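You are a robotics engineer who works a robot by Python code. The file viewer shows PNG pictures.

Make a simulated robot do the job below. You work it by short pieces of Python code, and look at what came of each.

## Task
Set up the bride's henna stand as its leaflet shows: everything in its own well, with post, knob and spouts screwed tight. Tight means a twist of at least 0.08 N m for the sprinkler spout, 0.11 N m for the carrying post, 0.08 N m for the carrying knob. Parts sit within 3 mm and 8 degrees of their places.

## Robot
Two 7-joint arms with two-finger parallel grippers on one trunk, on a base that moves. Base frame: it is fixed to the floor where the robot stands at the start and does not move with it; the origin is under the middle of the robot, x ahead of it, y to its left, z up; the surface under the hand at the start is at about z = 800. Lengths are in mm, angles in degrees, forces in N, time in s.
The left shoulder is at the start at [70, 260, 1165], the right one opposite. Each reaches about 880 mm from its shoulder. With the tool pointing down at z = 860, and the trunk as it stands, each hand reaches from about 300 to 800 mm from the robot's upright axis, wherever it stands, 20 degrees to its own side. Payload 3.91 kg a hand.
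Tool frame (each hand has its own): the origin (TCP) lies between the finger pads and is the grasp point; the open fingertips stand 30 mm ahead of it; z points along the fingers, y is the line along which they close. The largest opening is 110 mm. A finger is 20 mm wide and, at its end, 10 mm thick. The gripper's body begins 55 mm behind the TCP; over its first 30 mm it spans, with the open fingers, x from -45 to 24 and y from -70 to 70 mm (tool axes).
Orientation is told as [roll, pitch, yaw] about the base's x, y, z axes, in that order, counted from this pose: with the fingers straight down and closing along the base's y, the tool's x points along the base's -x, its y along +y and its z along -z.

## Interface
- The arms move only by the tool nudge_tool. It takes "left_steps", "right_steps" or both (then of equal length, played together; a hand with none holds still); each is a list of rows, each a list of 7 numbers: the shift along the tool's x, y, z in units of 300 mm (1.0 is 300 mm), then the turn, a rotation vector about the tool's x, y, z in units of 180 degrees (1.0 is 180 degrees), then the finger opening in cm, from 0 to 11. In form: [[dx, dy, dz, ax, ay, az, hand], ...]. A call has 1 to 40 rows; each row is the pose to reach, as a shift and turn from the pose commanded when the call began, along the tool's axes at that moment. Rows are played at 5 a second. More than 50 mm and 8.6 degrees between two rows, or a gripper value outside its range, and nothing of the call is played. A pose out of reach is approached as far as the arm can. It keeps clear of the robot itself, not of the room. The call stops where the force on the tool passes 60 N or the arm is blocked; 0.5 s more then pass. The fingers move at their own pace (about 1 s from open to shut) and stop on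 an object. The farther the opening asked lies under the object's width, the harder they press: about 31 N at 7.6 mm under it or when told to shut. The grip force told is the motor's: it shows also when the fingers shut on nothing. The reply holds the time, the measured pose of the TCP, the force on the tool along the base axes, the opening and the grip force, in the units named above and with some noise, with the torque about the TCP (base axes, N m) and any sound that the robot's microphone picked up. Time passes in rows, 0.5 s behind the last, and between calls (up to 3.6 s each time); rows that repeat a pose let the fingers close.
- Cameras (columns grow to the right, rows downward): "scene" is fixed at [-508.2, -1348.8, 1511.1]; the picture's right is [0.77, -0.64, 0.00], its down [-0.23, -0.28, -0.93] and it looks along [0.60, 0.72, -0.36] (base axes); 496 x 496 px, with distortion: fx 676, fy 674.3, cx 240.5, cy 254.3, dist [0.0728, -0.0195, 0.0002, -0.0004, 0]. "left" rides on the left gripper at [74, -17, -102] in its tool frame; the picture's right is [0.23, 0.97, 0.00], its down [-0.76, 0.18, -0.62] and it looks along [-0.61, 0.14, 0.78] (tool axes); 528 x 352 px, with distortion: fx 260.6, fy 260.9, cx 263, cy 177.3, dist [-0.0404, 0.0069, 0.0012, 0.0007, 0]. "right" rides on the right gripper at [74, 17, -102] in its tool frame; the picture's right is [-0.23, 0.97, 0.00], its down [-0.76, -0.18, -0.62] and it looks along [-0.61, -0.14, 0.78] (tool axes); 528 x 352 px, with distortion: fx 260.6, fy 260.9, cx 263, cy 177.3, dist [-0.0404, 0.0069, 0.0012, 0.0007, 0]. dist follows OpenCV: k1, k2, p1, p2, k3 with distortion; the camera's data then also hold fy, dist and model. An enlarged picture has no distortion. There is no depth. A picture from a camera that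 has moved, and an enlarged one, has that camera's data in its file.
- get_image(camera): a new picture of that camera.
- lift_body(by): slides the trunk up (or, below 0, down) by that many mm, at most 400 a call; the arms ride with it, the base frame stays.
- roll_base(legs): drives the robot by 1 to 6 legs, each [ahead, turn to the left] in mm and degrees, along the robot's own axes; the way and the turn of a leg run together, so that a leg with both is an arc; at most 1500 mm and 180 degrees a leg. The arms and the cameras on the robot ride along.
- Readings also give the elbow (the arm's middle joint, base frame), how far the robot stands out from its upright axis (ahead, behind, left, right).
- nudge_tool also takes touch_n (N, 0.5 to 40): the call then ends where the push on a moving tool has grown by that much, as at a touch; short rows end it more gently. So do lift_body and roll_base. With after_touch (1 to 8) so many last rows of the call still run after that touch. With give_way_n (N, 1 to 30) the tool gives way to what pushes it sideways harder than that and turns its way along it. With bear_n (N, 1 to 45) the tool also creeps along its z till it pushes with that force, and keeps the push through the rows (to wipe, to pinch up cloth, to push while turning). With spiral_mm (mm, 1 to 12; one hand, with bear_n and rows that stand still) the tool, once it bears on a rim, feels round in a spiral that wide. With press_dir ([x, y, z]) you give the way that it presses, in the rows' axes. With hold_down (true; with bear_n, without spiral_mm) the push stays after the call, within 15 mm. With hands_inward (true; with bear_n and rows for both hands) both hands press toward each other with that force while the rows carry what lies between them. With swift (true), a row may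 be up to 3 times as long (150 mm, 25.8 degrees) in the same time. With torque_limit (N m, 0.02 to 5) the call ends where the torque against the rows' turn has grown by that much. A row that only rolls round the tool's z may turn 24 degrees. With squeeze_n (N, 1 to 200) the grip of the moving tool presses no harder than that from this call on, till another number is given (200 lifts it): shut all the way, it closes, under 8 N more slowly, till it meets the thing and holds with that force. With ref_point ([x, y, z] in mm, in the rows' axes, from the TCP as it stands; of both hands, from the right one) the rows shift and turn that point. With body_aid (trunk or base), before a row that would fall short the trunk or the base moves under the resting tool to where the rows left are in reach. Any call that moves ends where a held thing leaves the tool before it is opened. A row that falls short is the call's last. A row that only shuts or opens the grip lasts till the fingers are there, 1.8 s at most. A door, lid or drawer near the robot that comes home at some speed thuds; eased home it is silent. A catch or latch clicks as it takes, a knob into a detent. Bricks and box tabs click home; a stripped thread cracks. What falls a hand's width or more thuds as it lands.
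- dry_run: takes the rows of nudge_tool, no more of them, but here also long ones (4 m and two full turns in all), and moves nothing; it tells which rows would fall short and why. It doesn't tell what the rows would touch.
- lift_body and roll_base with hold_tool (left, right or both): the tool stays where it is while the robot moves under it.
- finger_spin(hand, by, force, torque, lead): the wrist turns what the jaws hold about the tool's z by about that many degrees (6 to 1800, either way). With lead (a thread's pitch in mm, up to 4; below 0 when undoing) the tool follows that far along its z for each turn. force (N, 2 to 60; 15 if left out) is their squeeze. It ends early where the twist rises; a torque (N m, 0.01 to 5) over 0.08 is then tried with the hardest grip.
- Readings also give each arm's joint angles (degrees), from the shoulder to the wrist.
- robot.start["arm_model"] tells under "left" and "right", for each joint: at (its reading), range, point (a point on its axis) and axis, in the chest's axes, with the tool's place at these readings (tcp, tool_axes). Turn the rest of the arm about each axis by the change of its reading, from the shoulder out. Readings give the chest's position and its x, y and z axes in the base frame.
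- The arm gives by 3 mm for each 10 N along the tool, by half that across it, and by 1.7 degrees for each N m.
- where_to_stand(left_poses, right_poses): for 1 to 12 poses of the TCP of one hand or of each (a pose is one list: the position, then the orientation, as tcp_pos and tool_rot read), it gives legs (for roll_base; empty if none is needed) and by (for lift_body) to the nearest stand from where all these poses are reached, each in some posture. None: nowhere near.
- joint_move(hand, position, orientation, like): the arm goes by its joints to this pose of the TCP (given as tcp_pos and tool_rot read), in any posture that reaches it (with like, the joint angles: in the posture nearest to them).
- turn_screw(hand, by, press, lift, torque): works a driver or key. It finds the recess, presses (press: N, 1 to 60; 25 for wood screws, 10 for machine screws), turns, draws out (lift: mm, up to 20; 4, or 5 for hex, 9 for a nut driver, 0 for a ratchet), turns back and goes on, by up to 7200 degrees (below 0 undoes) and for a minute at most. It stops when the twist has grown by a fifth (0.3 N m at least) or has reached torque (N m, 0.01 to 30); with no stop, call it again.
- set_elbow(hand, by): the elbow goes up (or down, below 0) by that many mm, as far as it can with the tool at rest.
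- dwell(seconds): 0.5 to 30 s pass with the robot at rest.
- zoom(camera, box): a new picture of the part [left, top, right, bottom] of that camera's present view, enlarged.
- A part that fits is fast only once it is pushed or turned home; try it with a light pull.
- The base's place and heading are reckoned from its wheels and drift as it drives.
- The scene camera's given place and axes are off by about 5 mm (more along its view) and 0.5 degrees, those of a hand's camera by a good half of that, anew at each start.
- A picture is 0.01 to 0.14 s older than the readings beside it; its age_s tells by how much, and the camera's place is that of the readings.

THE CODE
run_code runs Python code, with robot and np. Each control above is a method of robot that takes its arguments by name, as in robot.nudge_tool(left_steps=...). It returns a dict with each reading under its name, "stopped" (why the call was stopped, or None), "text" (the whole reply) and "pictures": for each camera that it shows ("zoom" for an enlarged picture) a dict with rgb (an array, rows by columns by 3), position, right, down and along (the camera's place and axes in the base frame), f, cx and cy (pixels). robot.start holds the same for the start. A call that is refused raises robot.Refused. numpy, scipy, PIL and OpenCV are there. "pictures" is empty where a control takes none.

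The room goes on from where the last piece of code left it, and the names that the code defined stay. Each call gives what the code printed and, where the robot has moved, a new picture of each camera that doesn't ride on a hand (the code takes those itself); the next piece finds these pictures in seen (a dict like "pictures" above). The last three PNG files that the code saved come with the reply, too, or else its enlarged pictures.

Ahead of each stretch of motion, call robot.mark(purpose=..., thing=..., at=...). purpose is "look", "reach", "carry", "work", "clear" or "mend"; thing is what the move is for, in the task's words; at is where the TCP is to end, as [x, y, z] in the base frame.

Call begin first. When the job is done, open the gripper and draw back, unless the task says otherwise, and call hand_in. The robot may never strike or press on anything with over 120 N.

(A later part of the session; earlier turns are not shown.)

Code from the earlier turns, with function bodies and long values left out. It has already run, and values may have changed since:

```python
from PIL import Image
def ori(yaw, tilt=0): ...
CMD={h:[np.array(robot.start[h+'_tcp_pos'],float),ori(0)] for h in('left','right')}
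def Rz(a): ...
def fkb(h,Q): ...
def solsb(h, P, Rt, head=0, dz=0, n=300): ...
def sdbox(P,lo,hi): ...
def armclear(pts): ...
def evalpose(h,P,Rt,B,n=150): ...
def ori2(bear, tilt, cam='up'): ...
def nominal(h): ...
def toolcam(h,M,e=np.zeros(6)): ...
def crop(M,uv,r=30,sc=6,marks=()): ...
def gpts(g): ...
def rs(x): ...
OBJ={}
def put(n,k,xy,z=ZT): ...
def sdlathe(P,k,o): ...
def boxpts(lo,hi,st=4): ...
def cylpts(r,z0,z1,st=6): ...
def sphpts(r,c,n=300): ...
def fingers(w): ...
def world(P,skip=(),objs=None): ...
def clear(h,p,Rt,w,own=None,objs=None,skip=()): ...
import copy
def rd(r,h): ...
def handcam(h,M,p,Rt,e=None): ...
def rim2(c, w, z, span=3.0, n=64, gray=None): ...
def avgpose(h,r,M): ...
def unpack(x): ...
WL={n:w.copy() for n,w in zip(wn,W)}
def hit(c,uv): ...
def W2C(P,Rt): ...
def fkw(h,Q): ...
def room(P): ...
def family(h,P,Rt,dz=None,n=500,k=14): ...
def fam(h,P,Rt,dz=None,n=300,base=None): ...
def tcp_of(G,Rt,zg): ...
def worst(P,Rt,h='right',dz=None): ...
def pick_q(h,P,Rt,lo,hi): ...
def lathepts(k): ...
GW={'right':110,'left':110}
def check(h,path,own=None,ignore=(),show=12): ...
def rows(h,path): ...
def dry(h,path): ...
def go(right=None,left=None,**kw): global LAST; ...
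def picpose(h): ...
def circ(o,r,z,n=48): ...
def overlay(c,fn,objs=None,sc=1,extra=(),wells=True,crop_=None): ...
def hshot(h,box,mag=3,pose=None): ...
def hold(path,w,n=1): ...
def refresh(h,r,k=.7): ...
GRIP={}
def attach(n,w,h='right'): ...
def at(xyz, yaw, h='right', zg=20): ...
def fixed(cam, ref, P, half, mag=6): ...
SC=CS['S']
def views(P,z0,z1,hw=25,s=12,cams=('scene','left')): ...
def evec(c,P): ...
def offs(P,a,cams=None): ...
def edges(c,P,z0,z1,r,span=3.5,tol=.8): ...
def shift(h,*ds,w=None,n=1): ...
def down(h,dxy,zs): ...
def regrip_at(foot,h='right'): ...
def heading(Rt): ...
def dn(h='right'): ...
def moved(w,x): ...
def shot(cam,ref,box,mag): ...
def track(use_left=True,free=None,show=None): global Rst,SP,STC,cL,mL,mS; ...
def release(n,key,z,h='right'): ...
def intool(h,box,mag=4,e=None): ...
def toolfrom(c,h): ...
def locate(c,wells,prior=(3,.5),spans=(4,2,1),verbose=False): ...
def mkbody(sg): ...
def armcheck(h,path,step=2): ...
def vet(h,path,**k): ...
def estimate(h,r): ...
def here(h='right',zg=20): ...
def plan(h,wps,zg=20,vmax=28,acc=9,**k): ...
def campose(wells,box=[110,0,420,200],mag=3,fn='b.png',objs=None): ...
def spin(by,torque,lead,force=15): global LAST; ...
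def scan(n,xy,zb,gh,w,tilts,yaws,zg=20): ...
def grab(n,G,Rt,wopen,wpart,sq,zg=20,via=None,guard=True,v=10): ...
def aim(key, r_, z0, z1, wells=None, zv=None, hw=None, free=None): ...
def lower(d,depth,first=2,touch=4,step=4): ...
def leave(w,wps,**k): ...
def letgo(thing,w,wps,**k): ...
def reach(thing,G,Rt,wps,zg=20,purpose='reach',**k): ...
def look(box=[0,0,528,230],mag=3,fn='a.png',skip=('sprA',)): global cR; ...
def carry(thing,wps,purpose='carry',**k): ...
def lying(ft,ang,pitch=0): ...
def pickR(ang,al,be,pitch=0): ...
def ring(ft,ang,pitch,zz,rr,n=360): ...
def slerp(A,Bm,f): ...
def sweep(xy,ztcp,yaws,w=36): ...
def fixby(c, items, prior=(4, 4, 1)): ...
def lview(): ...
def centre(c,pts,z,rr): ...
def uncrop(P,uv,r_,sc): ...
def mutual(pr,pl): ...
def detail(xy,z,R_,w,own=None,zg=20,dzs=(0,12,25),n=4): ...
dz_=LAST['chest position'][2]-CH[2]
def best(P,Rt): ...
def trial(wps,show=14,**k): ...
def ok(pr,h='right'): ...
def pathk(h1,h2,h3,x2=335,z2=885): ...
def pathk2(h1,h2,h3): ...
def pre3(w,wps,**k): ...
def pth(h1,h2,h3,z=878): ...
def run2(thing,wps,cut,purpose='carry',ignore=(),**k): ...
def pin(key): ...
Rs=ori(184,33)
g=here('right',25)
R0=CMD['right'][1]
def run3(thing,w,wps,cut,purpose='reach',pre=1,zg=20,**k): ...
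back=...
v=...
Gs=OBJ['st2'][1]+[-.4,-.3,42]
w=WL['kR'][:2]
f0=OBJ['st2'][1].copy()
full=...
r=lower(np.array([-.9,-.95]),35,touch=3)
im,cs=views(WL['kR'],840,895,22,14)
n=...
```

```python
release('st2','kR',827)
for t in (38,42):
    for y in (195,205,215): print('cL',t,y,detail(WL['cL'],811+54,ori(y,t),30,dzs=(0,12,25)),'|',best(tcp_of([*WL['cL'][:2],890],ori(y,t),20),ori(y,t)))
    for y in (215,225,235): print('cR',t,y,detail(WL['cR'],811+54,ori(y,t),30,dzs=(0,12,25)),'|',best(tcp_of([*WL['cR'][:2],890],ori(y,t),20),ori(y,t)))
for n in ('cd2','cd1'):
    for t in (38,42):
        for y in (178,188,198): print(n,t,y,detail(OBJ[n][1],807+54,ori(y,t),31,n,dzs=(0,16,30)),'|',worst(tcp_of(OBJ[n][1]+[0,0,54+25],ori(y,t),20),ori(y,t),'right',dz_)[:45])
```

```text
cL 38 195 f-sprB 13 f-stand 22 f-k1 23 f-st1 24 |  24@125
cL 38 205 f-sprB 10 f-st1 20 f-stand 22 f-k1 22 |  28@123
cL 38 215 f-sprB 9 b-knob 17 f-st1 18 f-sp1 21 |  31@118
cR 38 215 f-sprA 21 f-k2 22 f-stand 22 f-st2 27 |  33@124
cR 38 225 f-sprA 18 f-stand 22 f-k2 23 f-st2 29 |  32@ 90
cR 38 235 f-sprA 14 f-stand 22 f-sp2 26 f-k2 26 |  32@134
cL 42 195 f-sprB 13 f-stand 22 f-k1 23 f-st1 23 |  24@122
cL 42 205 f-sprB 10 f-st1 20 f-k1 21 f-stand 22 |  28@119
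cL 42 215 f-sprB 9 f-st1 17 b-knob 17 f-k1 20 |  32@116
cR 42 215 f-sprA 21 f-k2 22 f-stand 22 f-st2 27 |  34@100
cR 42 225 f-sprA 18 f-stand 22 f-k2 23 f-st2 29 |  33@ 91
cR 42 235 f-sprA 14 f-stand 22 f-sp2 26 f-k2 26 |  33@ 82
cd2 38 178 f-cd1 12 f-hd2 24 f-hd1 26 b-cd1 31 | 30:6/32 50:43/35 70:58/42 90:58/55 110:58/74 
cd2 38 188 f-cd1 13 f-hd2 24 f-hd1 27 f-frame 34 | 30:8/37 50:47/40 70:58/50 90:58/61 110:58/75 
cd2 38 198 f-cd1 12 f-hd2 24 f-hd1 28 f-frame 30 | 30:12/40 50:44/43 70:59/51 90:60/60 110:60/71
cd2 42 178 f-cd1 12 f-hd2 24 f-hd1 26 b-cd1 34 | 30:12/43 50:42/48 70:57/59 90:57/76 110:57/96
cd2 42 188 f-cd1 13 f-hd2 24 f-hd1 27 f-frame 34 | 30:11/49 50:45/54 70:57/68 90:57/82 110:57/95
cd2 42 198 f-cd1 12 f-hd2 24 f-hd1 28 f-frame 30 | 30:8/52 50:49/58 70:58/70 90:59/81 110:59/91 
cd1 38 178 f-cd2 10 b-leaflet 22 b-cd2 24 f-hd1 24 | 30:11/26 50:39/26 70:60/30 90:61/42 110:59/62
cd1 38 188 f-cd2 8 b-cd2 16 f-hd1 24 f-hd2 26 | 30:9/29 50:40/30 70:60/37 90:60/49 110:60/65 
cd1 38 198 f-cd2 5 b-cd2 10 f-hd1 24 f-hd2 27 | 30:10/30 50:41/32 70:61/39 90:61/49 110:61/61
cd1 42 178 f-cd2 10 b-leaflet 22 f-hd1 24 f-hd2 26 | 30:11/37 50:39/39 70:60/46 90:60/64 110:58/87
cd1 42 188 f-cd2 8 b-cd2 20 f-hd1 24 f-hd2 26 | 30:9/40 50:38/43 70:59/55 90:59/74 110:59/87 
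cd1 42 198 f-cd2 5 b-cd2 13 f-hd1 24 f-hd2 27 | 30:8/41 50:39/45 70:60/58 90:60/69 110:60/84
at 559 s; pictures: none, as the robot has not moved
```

```python
Rc=ori(187,41); Gc=OBJ['cd2'][1]+[0,0,57]
g=here(); R0=CMD['right'][1]
wp=[(g-36*R0[:,2]+[0,0,6],ori(223,33),26,16,15),([355,20,935],ori(228,35),31,40),([465,-45,972],ori(215,38),31,55),([535,-155,935],ori(192,41),31,35),(Gc-52*Rc[:,2],Rc,31,0,22)]
pr=pre3(26,wp,vmax=30)
r=run3('candle',26,wp,2,vmax=30)
if r: look([130,0,400,210],4,'a.png',skip=()); im,cs=views(WL['kR'],825,890,22,12); Image.fromarray(im).save('b.png')
```

```text
28 rows; fing-k2 2.5@0 | fing-st2 6.3@0 | fing-cd2 15.8@27 | fing-post 20.0@0 | fing-sprA 22.5@0 | fing-cd1 30.1@27 | fing-stand 30.4@0 | fing-sp2 32.9@0 | body-sp2 34.8@0
arm (joint margin/room): 0:42/98 4:31/95 8:20/91 12:22/103 16:25/112 20:32/119 24:41/94 27:48/73
OK
28 rows; fing-k2 2.5@0 | fing-st2 6.3@0 | fing-cd2 15.8@27 | fing-post 20.0@0 | fing-sprA 22.5@0
right t 565.2 pos [ 582.4 -162.   918.9] err [-0.1 -1.1  0.6] [0.15 0.02 0.13] F [0.1, 0.9, -0.4] M [0.04, 0.0, 0.01] w 31.2 0.0 
   q [37.7, 65.0, -86.1, 96.6, -3.9, -47.9, -69.6] el [373.9, -393.8, 1272.4] chest z 1421.5
right joints allow a turn about the tool's z of: [360.0, -130.0]
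at 565 s; pictures: scene, a.png, b.png
```

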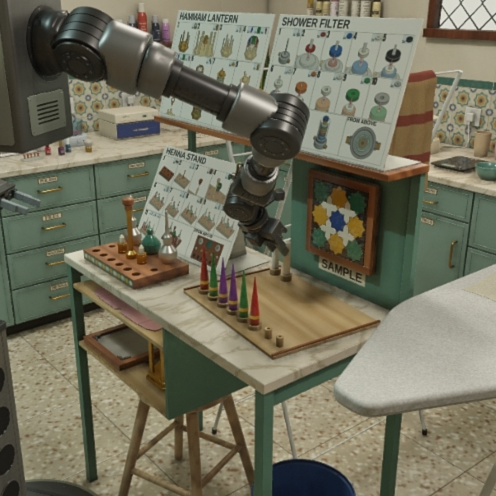

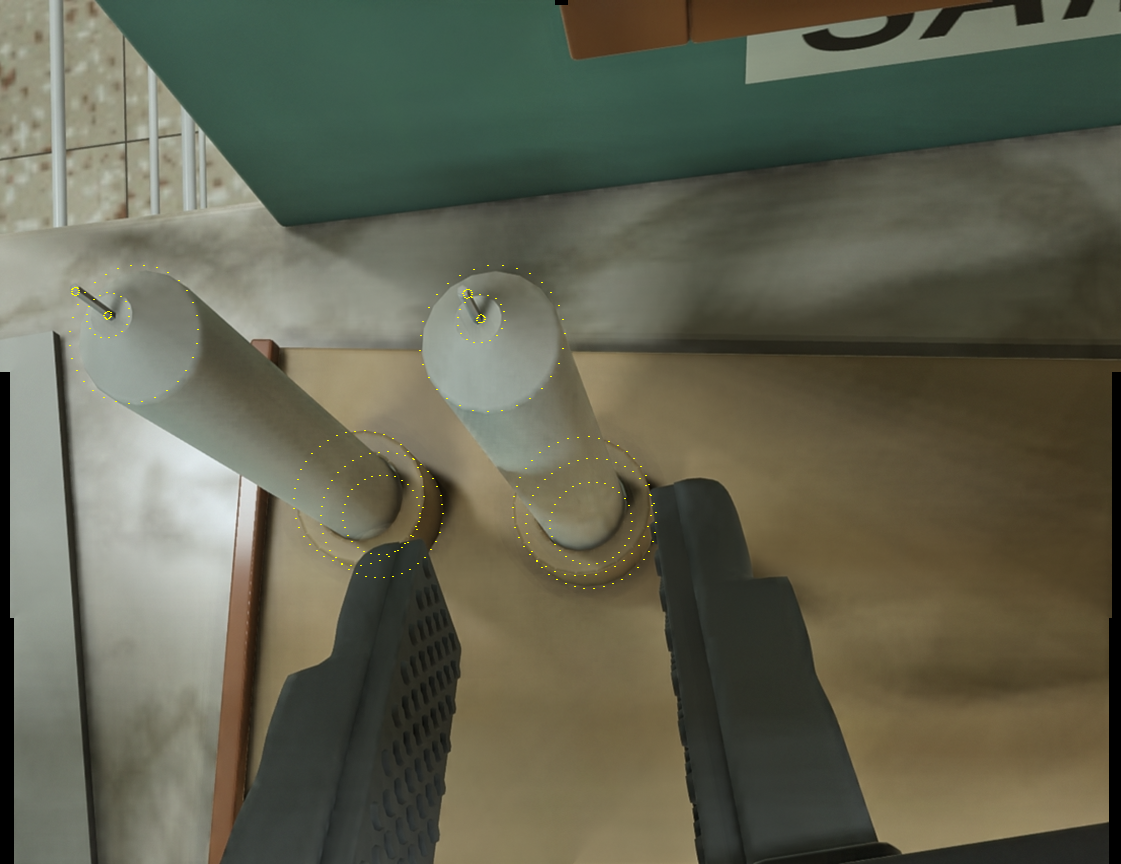

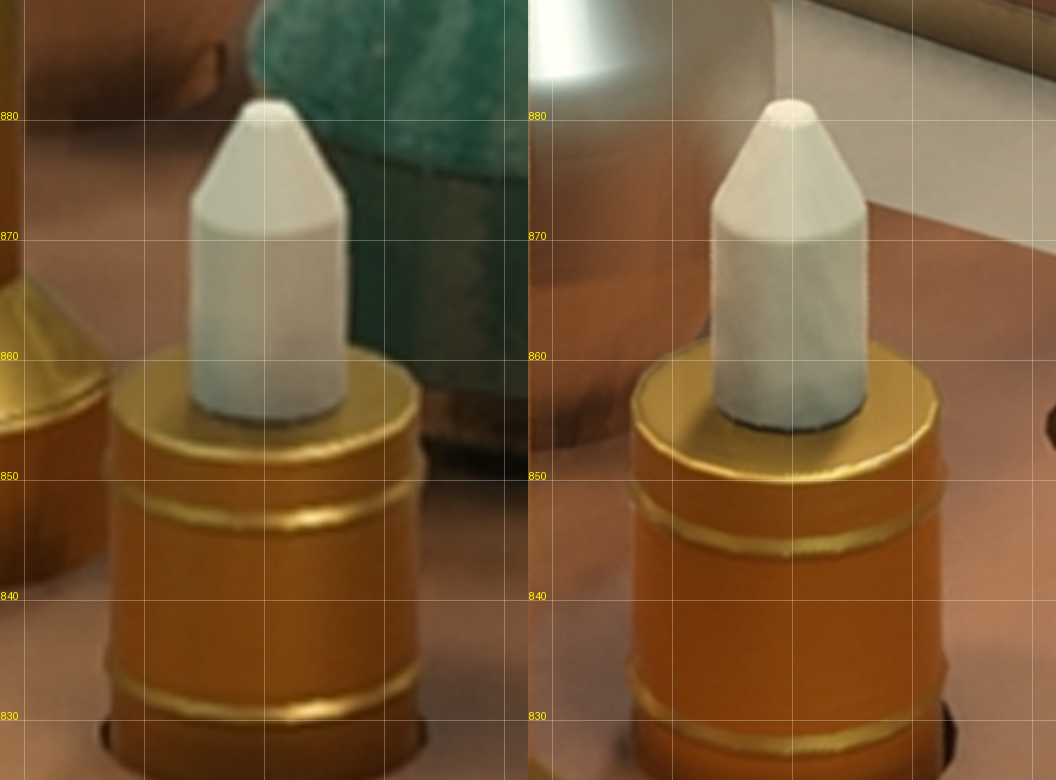

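```python
r=grab('cd2',Gc,Rc,GW['right'],18,16,v=13)
look([130,30,400,260],4,'a.png',skip=())
w=WL['cL'][:2]; f0=OBJ['cd2'][1].copy()
full=[(*at(f0+[0,0,28],187),0,9,10),(*at([545,-150,865],194),0,40,26),(*at([470,-40,915],220),0,50),(*at([332,25,875],236),0,55),(*at([303,225,858],224),0,40),(*at([w[0]-40,w[1]+2,853],202),0,22),(*at([*w,847],196),0,7,16),(*at([*w,835],196),0,0,6)]
pr=plan('right',full,vmax=35); o=check('right',pr,ignore=('hd2',),show=15); armcheck('right',pr,3); print(ok(pr))
```

```text
6 rows; fing-cd2 5.9@3 | fing-cd1 13.5@5 | fing-hd2 26.9@5 | fing-hd1 29.3@5
right t 567.8 pos [ 615.2 -158.6  880.2] err [-1.2 -1.9  1.1] [ 0.2   0.23 -0.2 ] F [-0.3, 0.1, -0.3] M [-0.01, 0.02, 0.01] w 31.2 0.2 
   q [37.6, 58.7, -85.8, 83.1, -3.2, -41.1, -70.4] el [383.6, -364.8, 1243.2] chest z 1421.5
right joints allow a turn about the tool's z of: [360.0, -130.0]
right t 569.0 pos [ 614.9 -159.1  880.6] err [-1.5 -2.4  1.5] [ 0.01 -0.1  -0.2 ] F [-0.3, -0.3, 0.1] M [0.01, 0.06, 0.03] w 18.1 13.7 
   q [37.6, 58.6, -86.0, 83.2, -2.8, -41.6, -70.8] el [386.1, -363.8, 1244.4] chest z 1421.5
right joints allow a turn about the tool's z of: [360.0, -130.0]
foot in tool [-37.24  -0.    63.76]
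42 rows; load-stand 6.1@41 | load-tray 7.1@0 | load-table 13.1@0 | fing-cd1 19.2@3 | load-hd1 25.8@1 | fing-sp1 27.8@40 | load-sprB 28.0@40 | fing-sprB 29.5@41 | fing-post 30.2@28 | body-knob 30.8@30 | load-cd1 31.3@1 | load-k2 32.5@26 | fing-hd2 34.5@0 | fing-frame 35.7@1 | load-k1 36.0@31 | fing-st1 37.2@41 | fing-k1 37.3@41
arm (joint margin/room): 0:60/55 3:53/57 6:40/102 9:36/113 12:29/117 15:24/112 18:21/106 21:19/102 24:23/95 27:35/108 30:35/154 33:28/190 36:26/196 39:25/194 41:25/187
OK
at 569 s; pictures: scene, a.png
```

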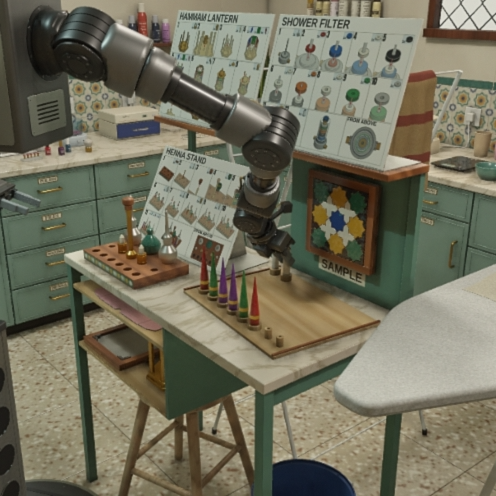

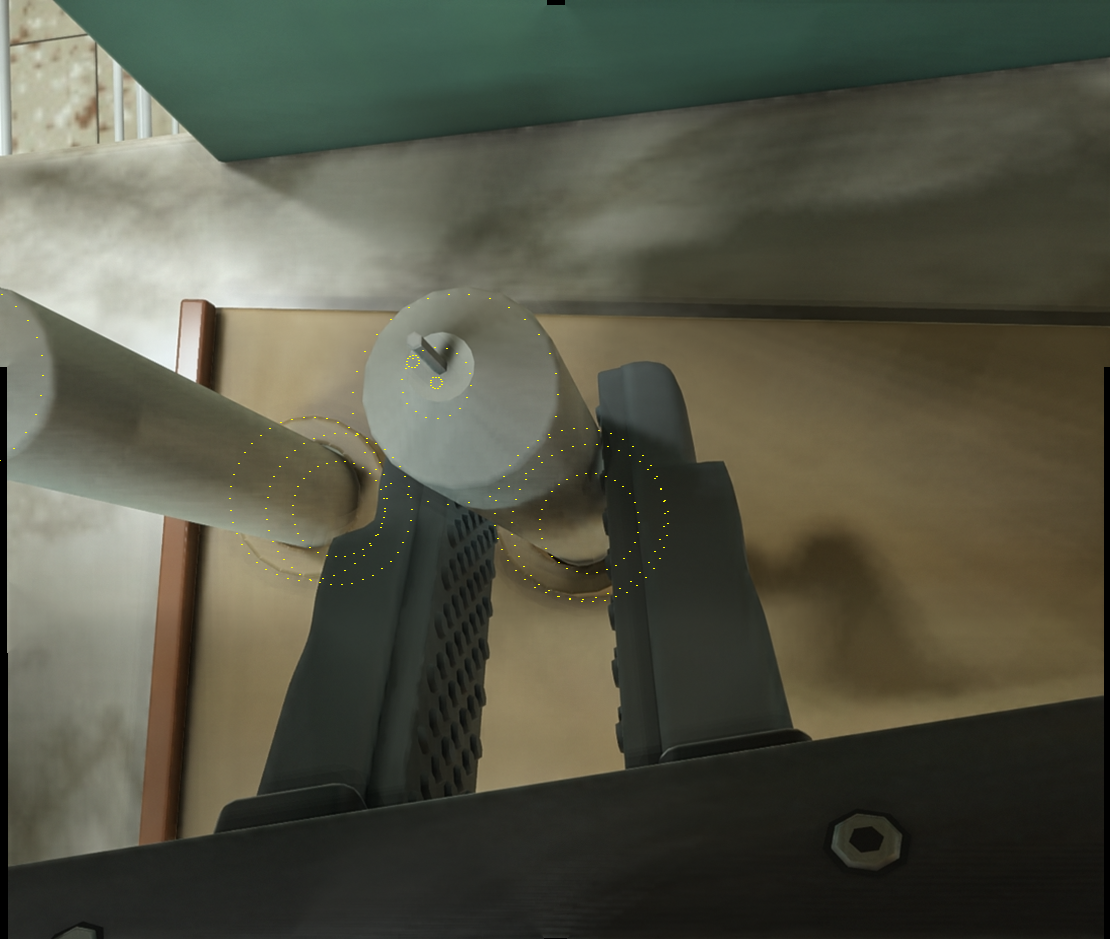

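```python
r=run2('candle',full,4,ignore=('hd2',),vmax=35)
if r: d=aim('cL',9.4,838,852,zv=(817,880))
```

```text
42 rows; load-stand 6.1@41 | load-tray 7.1@0 | load-table 13.1@0 | fing-cd1 19.2@3 | load-hd1 25.8@1 | fing-sp1 27.8@40 | load-sprB 28.0@40 | fing-sprB 29.5@41
right t 575.8 pos [293.7 215.1 930.2] err [ 0.7 -0.4 -0.3] [-0.06  0.15  0.1 ] F [0.4, -0.3, -0.1] M [-0.01, -0.04, -0.02] w 17.7 13.8 
   q [31.4, 18.1, -92.1, 102.3, 38.0, -74.0, -134.6] el [306.1, -150.2, 1105.7] chest z 1422.3
right joints allow a turn about the tool's z of: [150.0, -190.0]
14 rows; load-stand 6.1@13 | fing-sp1 27.8@12 | load-sprB 28.0@12 | fing-sprB 29.5@13
right t 578.9 pos [360.5 299.7 906.2] err [ 1.8 -0.2 -1.3] [ 0.13 -0.23  0.  ] F [0.3, -0.3, -0.2] M [0.01, 0.0, 0.01] w 17.7 14.1 
   q [33.1, -2.5, -80.5, 67.1, 40.5, -76.3, -124.7] el [249.4, -25.6, 1109.0] chest z 1422.2
right joints allow a turn about the tool's z of: [40.0, -200.0]
stand [ 0.64 -0.85 -0.15] left cam [-0.16  0.08  0.06  0.02 -0.03  0.  ] med 0.26
edges [(1.7, 9.3), (-2.45, 9.35)] offset xy [2.5 1.1]
at 579 s; pictures: scene, a.png
```

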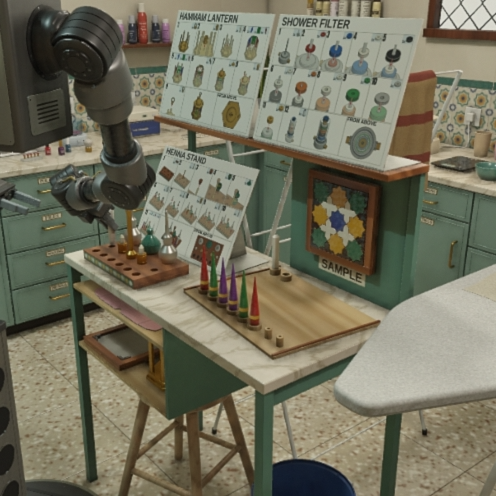

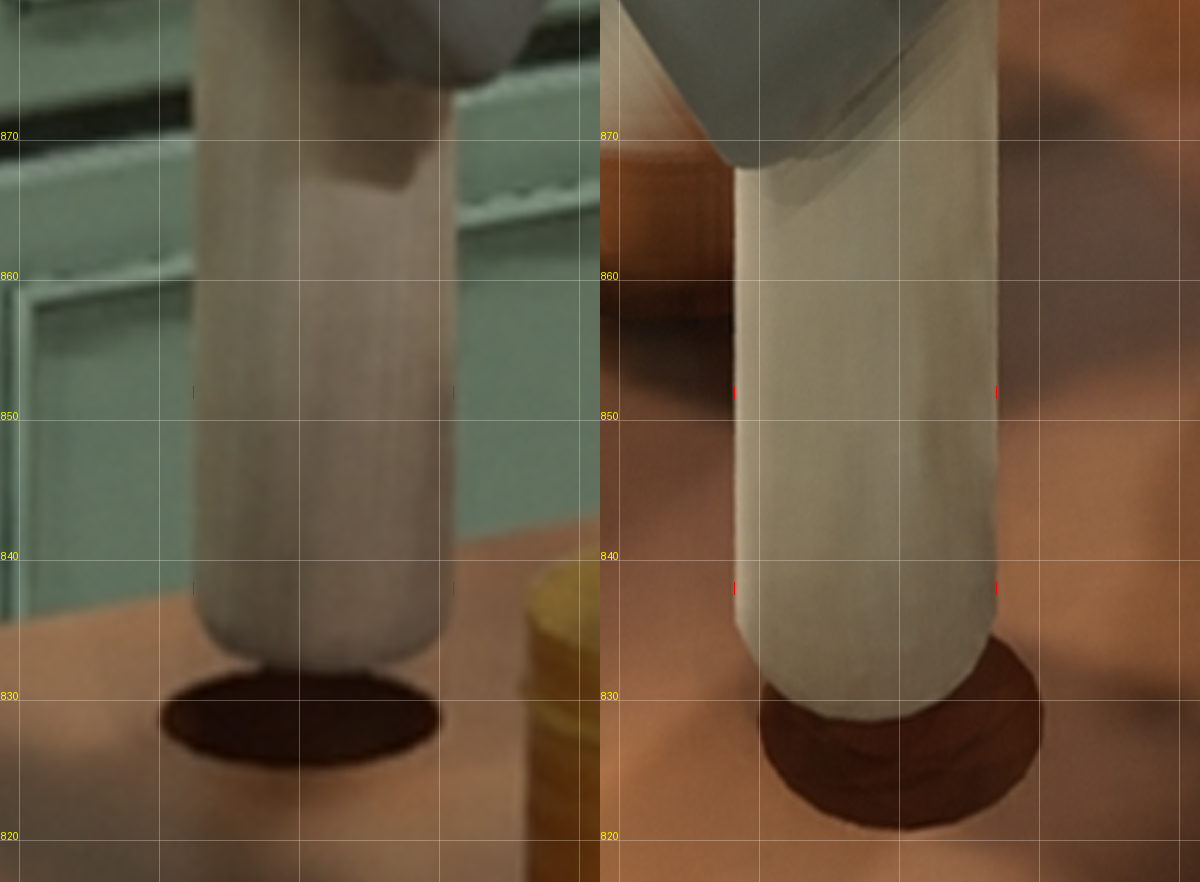

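```python
t=ok(down('right',d,list(-np.arange(2,28,4.)))); print(t)
if t=='OK':
    r=lower(d,23.8,touch=3.5)
    print(CMD['right'][0]+CMD['right'][1]@GRIP['right']['b'])
    im,cs=views(WL['cL'],815,940,25,8); Image.fromarray(im).save('a.png')
```

```text
OK
right t 581.3 pos [356.5 298.7 884.6] err [-0.7 -0.4  4.5] [ 0.13 -0.11 -0.  ] F [0.4, -1.1, 0.0] M [0.01, 0.02, -0.04] w 17.7 14.0 
   q [31.4, -3.9, -79.5, 62.3, 38.2, -72.1, -122.6] el [236.1, -21.0, 1105.6] chest z 1422.2
right joints allow a turn about the tool's z of: [30.0, -190.0]
stopped in row 9 (right hand): the force on the tool changed by as much as was asked; the commanded pose now lies on the row's line, as far along as the tool got
went down about 23.2 of 23.8
[370.63 302.81 811.23]
at 581 s; pictures: scene, a.png
```

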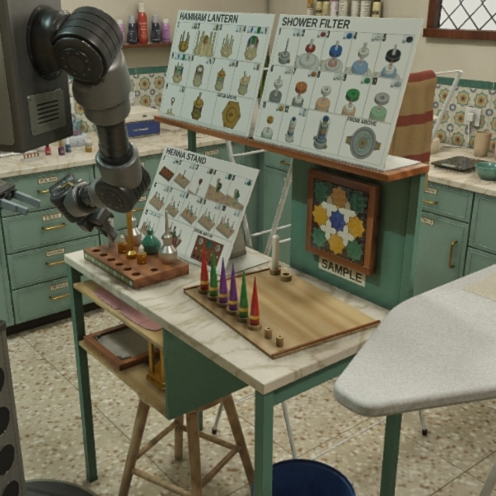

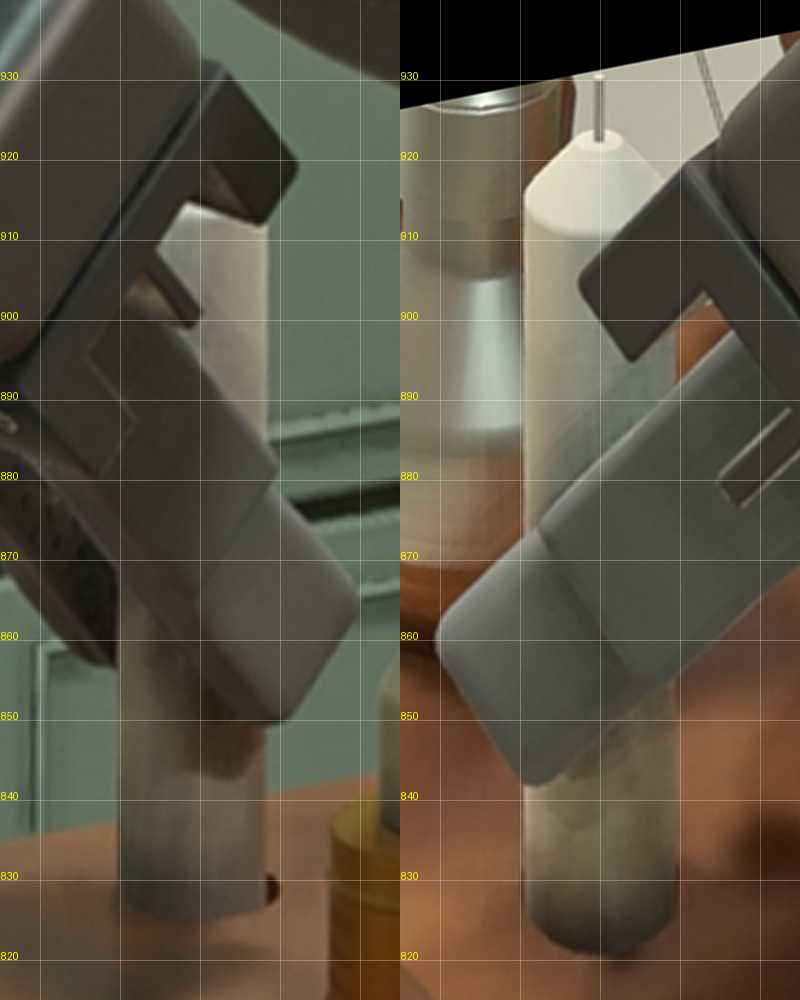

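```python
release('cd2','cL',811)
Rc=ori(188,41); Gc=OBJ['cd1'][1]+[0,0,57]
g=here(); R0=CMD['right'][1]; hd=np.array([np.cos(np.radians(196)),np.sin(np.radians(196)),0])
wp=[(g+46*hd+[0,0,26],ori(198,41),31,14,15),([300,215,912],ori(224,41),31,40),([332,25,932],ori(234,41),31,55),([468,-45,972],ori(216,41),31,50),([545,-115,935],ori(193,41),31,30),(Gc-52*Rc[:,2],Rc,31,0,22)]
pr=pre3(31,wp,vmax=35)
r=run3('second candle',31,wp,2,vmax=35)
if r: look([130,0,400,210],4,'a.png',skip=()); im,cs=views(WL['cL'],815,940,25,8); Image.fromarray(im).save('b.png')
```

```text
40 rows; fing-cd2 5.7@0 | fing-sprB 15.5@0 | fing-cd1 15.8@39 | fing-k1 21.1@2 | fing-st1 23.0@0 | fing-stand 25.6@0 | fing-post 29.1@14 | fing-sp1 33.4@0 | body-cd2 34.0@0
arm (joint margin/room): 0:23/172 4:26/192 8:31/179 12:40/124 16:31/101 20:20/98 24:21/106 28:25/110 32:34/105 36:43/79 39:50/61
OK
40 rows; fing-cd2 5.7@0 | fing-sprB 15.5@0 | fing-cd1 15.8@39 | fing-k1 21.1@2 | fing-st1 23.0@0 | fing-stand 25.6@0 | fing-post 29.1@14
right t 589.9 pos [ 588.  -114.   918.3] err [-0.9 -1.9 -0. ] [ 0.15  0.02 -0.27] F [0.1, -0.1, -0.5] M [0.0, -0.01, 0.01] w 30.8 0.0 
   q [45.2, 59.3, -91.5, 94.6, -9.0, -51.0, -64.3] el [398.7, -355.4, 1268.4] chest z 1421.9
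right joints allow a turn about the tool's z of: [360.0, -140.0]
at 590 s; pictures: scene, a.png, b.png
```

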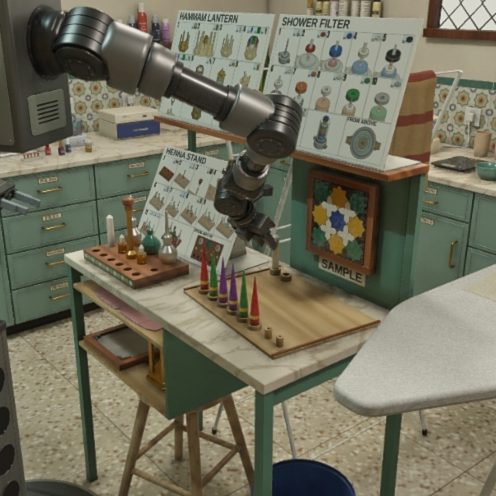

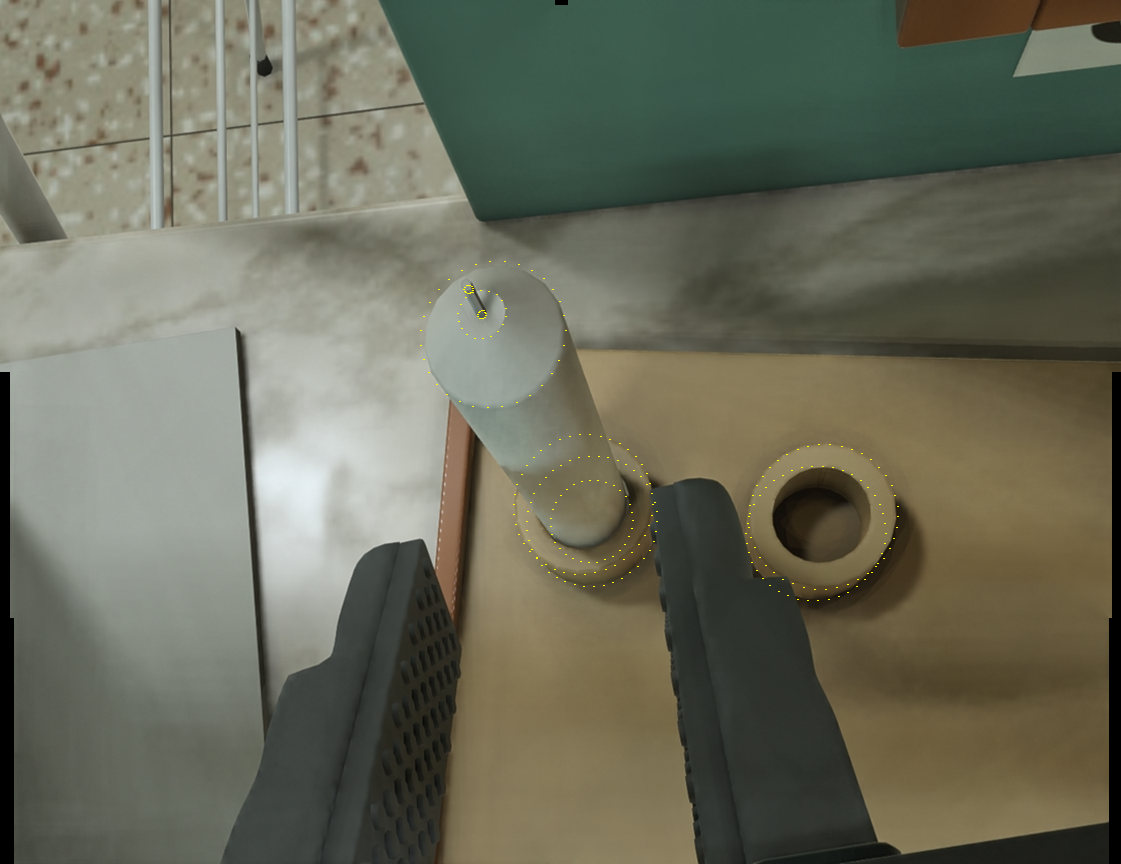

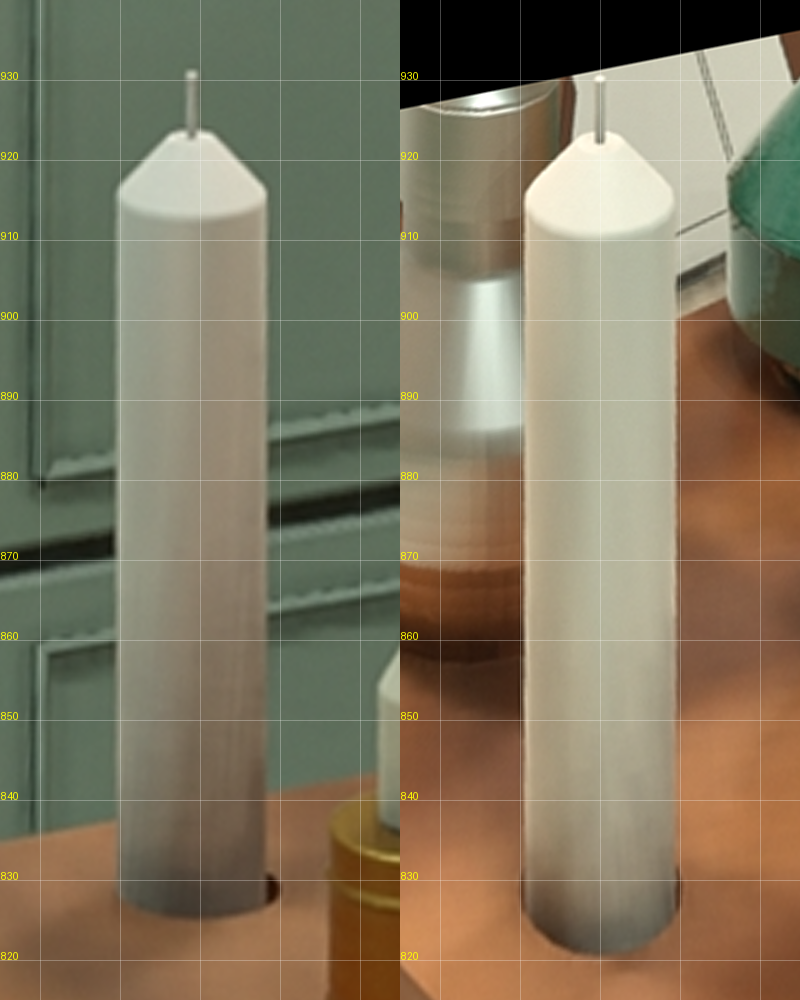

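```python
r=grab('cd1',Gc,Rc,GW['right'],18,16,v=13)
look([130,30,400,260],4,'b.png',skip=())
w=WL['cR'][:2]; f0=OBJ['cd1'][1].copy()
full=[(*at(f0+[0,0,28],188),0,9,10),(*at([548,-118,868],195),0,35,26),(*at([465,-42,915],216),0,45),(*at([w[0]+6,w[1]-42,872],222),0,28,26),(*at([*w,851],222),0,8,16),(*at([*w,835],222),0,0,6)]
if not r['stopped'] and 17<r['right_grip_width']<19.5:
    r=run2('second candle',full,3,ignore=('hd1',),vmax=30)
    if r: d=aim('cR',9.4,838,852,zv=(817,880))
```

```text
6 rows; fing-cd1 5.9@3 | fing-hd1 26.9@5 | fing-hd2 29.0@5
right t 592.5 pos [ 621.9 -110.3  879.2] err [-0.8 -3.   0.1] [ 0.15  0.02 -0.27] F [0.3, -0.8, -0.1] M [-0.01, 0.04, -0.01] w 30.8 0.0 
   q [45.6, 53.4, -93.9, 80.8, -6.3, -43.0, -65.0] el [406.2, -322.8, 1242.4] chest z 1421.4
right joints allow a turn about the tool's z of: [360.0, -140.0]
right t 593.6 pos [ 621.6 -110.7  878.9] err [-1.1 -3.4 -0.2] [ 0.22  0.03 -0.2 ] F [-0.1, 0.2, 0.9] M [-0.01, -0.02, 0.02] w 17.6 14.6 
   q [45.5, 53.4, -93.9, 80.7, -6.3, -42.9, -65.1] el [406.2, -322.8, 1242.4] chest z 1421.4
right joints allow a turn about the tool's z of: [360.0, -140.0]
foot in tool [-36.69   0.    63.13]
28 rows; load-stand 6.1@27 | load-tray 7.1@0 | load-table 13.1@0 | load-hd2 25.5@0 | load-sprA 28.0@26
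right t 599.6 pos [359.7  65.7 907. ] err [ 0.6 -0.8  0.3] [-0.05  0.08 -0.03] F [-0.5, 0.4, -0.2] M [-0.03, 0.01, -0.03] w 17.6 13.9 
   q [35.4, 41.2, -102.5, 111.7, 31.9, -62.3, -117.4] el [367.2, -277.8, 1169.0] chest z 1420.9
right joints allow a turn about the tool's z of: [330.0, -90.0]
stand [ 0.66 -0.85 -0.15] left cam [ 0.32  0.   -0.28 -0.04  0.04 -0.02] med 0.18
edges [(0.35, 9.55), (-1.1, 9.45)] offset xy [0.86 0.73]
at 600 s; pictures: scene, b.png, a.png
```

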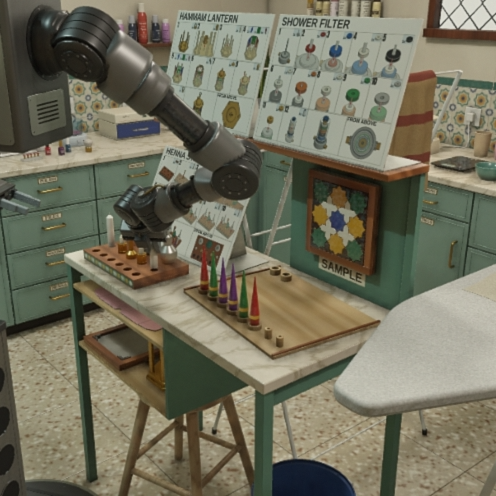

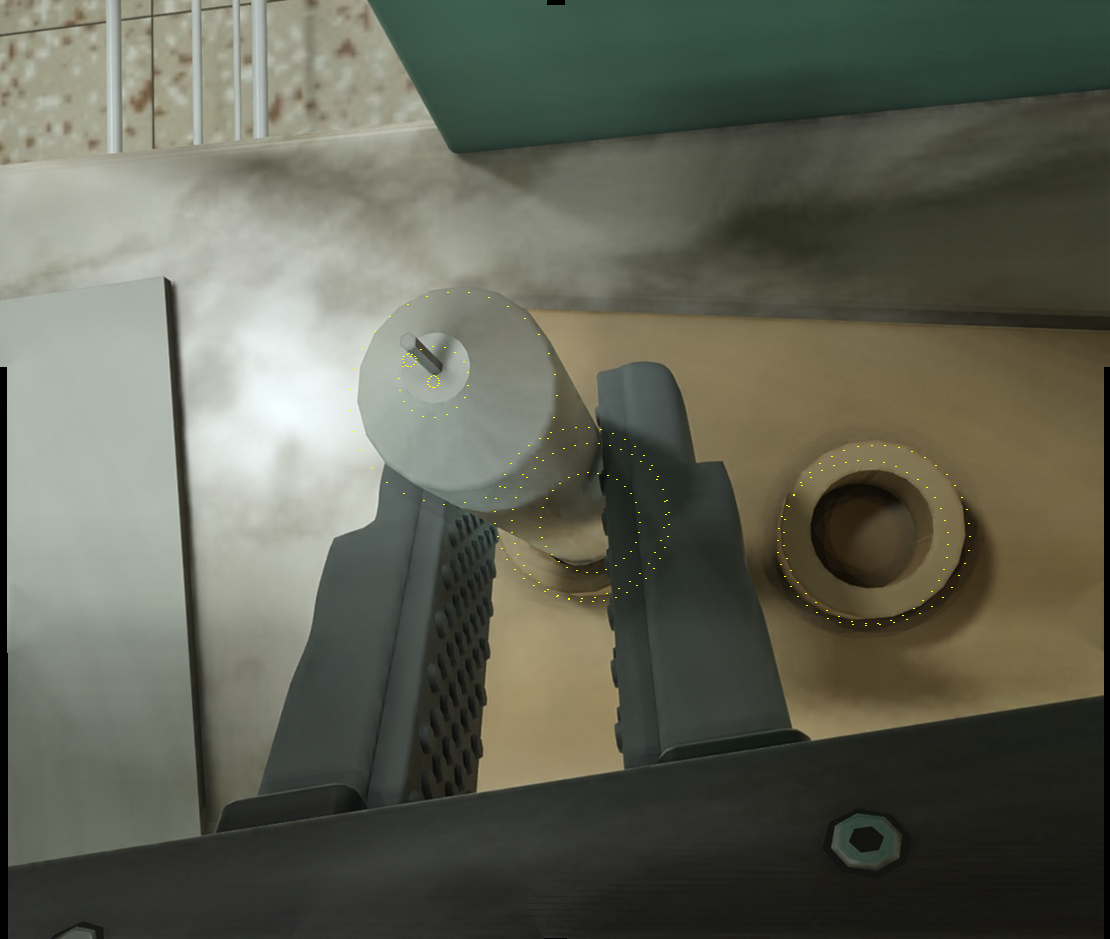

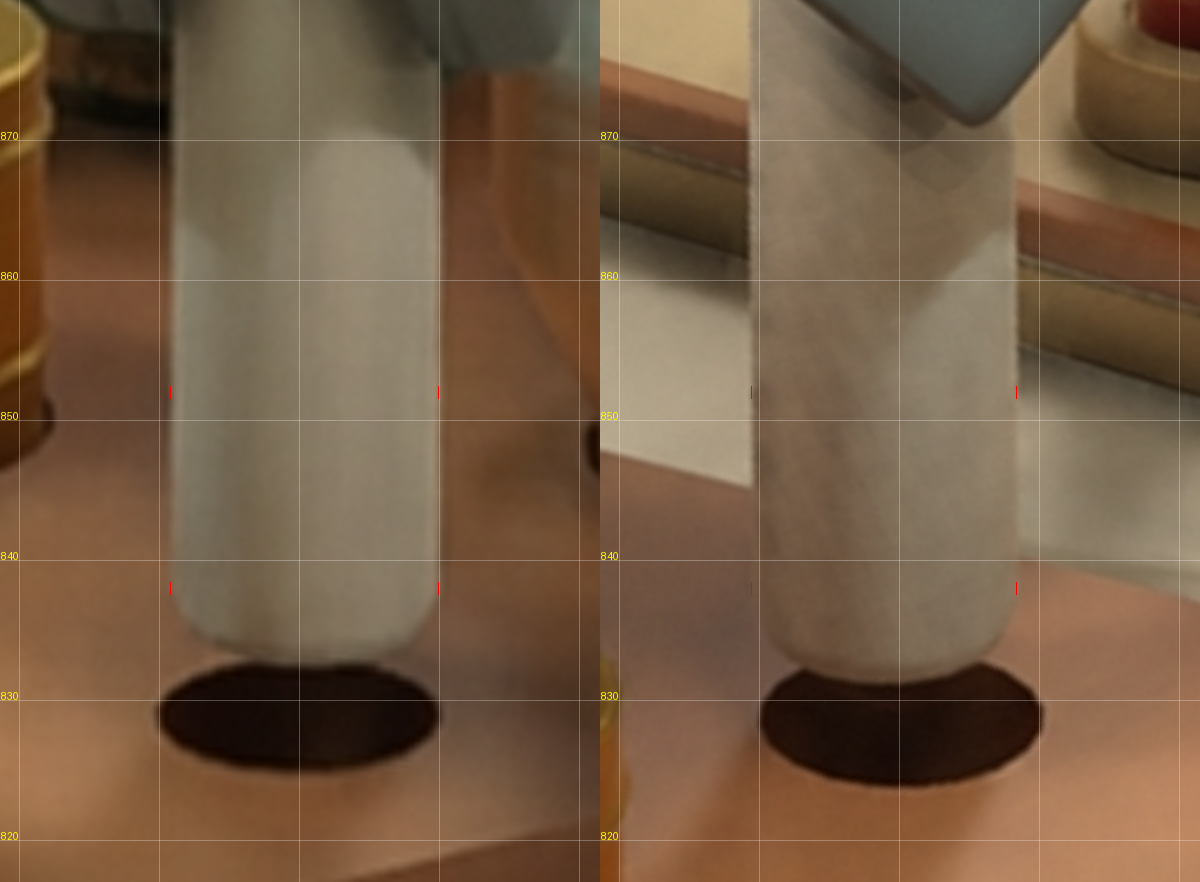

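```python
r=lower(d,24.5,touch=3.5)
print(CMD['right'][0]+CMD['right'][1]@GRIP['right']['b'])
im,cs=views(WL['cR'],815,940,25,7); Image.fromarray(im).save('a.png')
OBJ['cd1'][1]=np.r_[WL['cR'][:2],811]
sav=copy.deepcopy(OBJ)
order=[('c3','f5'),('c1','f4'),('c2','f3'),('c5','f2'),('c6','f1'),('c4','f0')]
for n,k in order:
    for t in (30,38):
        print(n,t,' || '.join(f'{y}: '+detail(OBJ[n][1],807+34,ori(y,t),32,n,dzs=(0,12,25),n=3) for y in (173,185)))
    OBJ[n][1]=np.r_[WL[k][:2],811]
    for t in (30,38):
        print('   ',k,t,' || '.join(f'{y}: '+detail(WL[k],811+34,ori(y,t),31,n,dzs=(0,12,25),n=3)+' '+best(tcp_of([*WL[k][:2],869],ori(y,t),20),ori(y,t)) for y in (190,205,220)))
for n in OBJ: OBJ[n][1]=sav[n][1]
M=shot('scene',SC,[140,205,205,260],6); Image.fromarray(M['rgb']).resize((M['rgb'].shape[1]*2,M['rgb'].shape[0]*2),Image.LANCZOS).save('b.png')
```

```text
right t 602.1 pos [359.   65.3 882.6] err [ 0.5 -0.5  3.1] [0.05 0.23 0.11] F [0.2, -0.7, 0.6] M [0.02, 0.02, 0.02] w 17.6 14.6 
   q [33.9, 39.7, -102.7, 107.0, 31.4, -59.2, -116.1] el [359.5, -272.1, 1159.0] chest z 1420.9
right joints allow a turn about the tool's z of: [320.0, -90.0]
stopped in row 9 (right hand): the force on the tool changed by as much as was asked; the commanded pose now lies on the row's line, as far along as the tool got
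went down about 24.0 of 24.5
[368.65  74.99 811.33]
c3 30 173: f-c2 6 f-c4 6 f-hc3 10 || 185: b-c4 4 f-c4 5 f-c2 8
c3 38 173: f-c2 7 f-c4 7 f-hc3 10 || 185: f-c4 5 f-c2 8 f-hc3 10
    f5 30 190: f-stand 2 f-cd2 30 f-table 30  20@138 || 205: f-stand 2 f-cd2 25 f-table 30  24@132 || 220: f-stand 2 f-cd2 19 f-table 30  28@120
    f5 38 190: f-stand 2 f-cd2 30 f-table 30  20@129 || 205: f-stand 2 f-cd2 25 f-table 30  25@125 || 220: f-stand 2 f-cd2 19 f-table 30  31@120
c1 30 173: f-c2 6 f-hc1 10 f-hc2 11 || 185: b-c2 4 f-c2 5 f-hc1 10
c1 38 173: f-c2 7 f-hc1 10 f-hc2 10 || 185: f-c2 5 f-hc1 10 f-hc2 11
    f4 30 190: f-stand 2 f-c3 7 b-c3 22  27@138 || 205: f-stand 2 f-c3 4 f-k1 16  31@135 || 220: f-stand 2 f-c3 6 f-k1 12  35@125
    f4 38 190: f-stand 2 f-c3 7 f-k1 21  26@127 || 205: f-stand 2 f-c3 4 f-k1 15  32@122 || 220: f-stand 2 f-c3 6 f-k1 12  37@117
c2 30 173: f-hc2 10 f-hc3 11 f-hc1 11 || 185: f-hc2 10 f-hc3 11 f-hc1 12
c2 38 173: f-hc2 10 f-hc3 10 f-hc1 10 || 185: f-hc2 10 f-hc3 11 f-hc1 11
    f3 30 190: f-stand 2 f-c1 7 b-knob 10  27@130 || 205: f-stand 2 b-knob 3 f-c1 4  35@123 || 220: b-knob -2 f-stand 2 f-c1 6  41@123
    f3 38 190: f-stand 2 f-c1 7 f-post 16  25@129 || 205: f-stand 2 f-c1 4 f-post 12  35@130 || 220: f-stand 2 f-c1 6 f-post 10  43@118
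c5 30 173: f-c6 6 f-c4 6 f-hc5 10 || 185: b-c6 4 f-c6 5 f-c4 8
c5 38 173: f-c6 7 f-c4 7 f-hc5 10 || 185: f-c6 5 f-c4 8 f-hc5 10
    f2 30 190: f-stand 2 f-c2 7 b-knob 19  24@134 || 205: f-stand 2 f-c2 4 b-knob 16  35@119 || 220: f-stand 2 f-c2 6 b-knob 15  44@101
    f2 38 190: f-stand 2 f-c2 7 f-k2 21  22@120 || 205: f-stand 2 f-c2 4 f-k2 18  33@ 99 || 220: f-stand 2 f-c2 6 f-k2 19  43@124
c6 30 173: f-hc6 10 f-hc5 11 f-hs1 20 || 185: f-hc6 10 f-hc5 12 f-hs1 20
c6 38 173: f-hc6 10 f-hc5 10 f-tray 20 || 185: f-hc6 10 f-hc5 11 f-hs1 20
    f1 30 190: f-stand 2 f-c5 7 b-c5 22  24@130 || 205: f-stand 2 f-c5 4 f-k2 27  34@134 || 220: f-stand 2 f-c5 6 b-cd1 19  38@ 86
    f1 38 190: f-stand 2 f-c5 7 f-k2 28  21@115 || 205: f-stand 2 f-c5 4 f-k2 26  31@ 96 || 220: f-stand 2 f-c5 6 f-k2 21  38@119
c4 30 173: f-hc4 10 f-hc5 11 f-hc3 11 || 185: f-hc4 10 f-hc5 11 f-hc3 12
c4 38 173: f-hc4 10 f-hc5 10 f-hc3 10 || 185: f-hc4 10 f-hc5 11 f-hc3 11
    f0 30 190: f-stand 2 f-c6 7 b-c6 22  25@123 || 205: f-stand 2 f-c6 4 f-cd1 22  35@126 || 220: f-stand 2 f-c6 6 f-cd1 16  32@ 83
    f0 38 190: f-stand 2 f-c6 7 f-cd1 27  21@109 || 205: f-stand 2 f-c6 4 f-cd1 22  30@ 87 || 220: f-stand 2 f-c6 6 f-cd1 16  34@107
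at 602 s; pictures: scene, a.png, b.png
```

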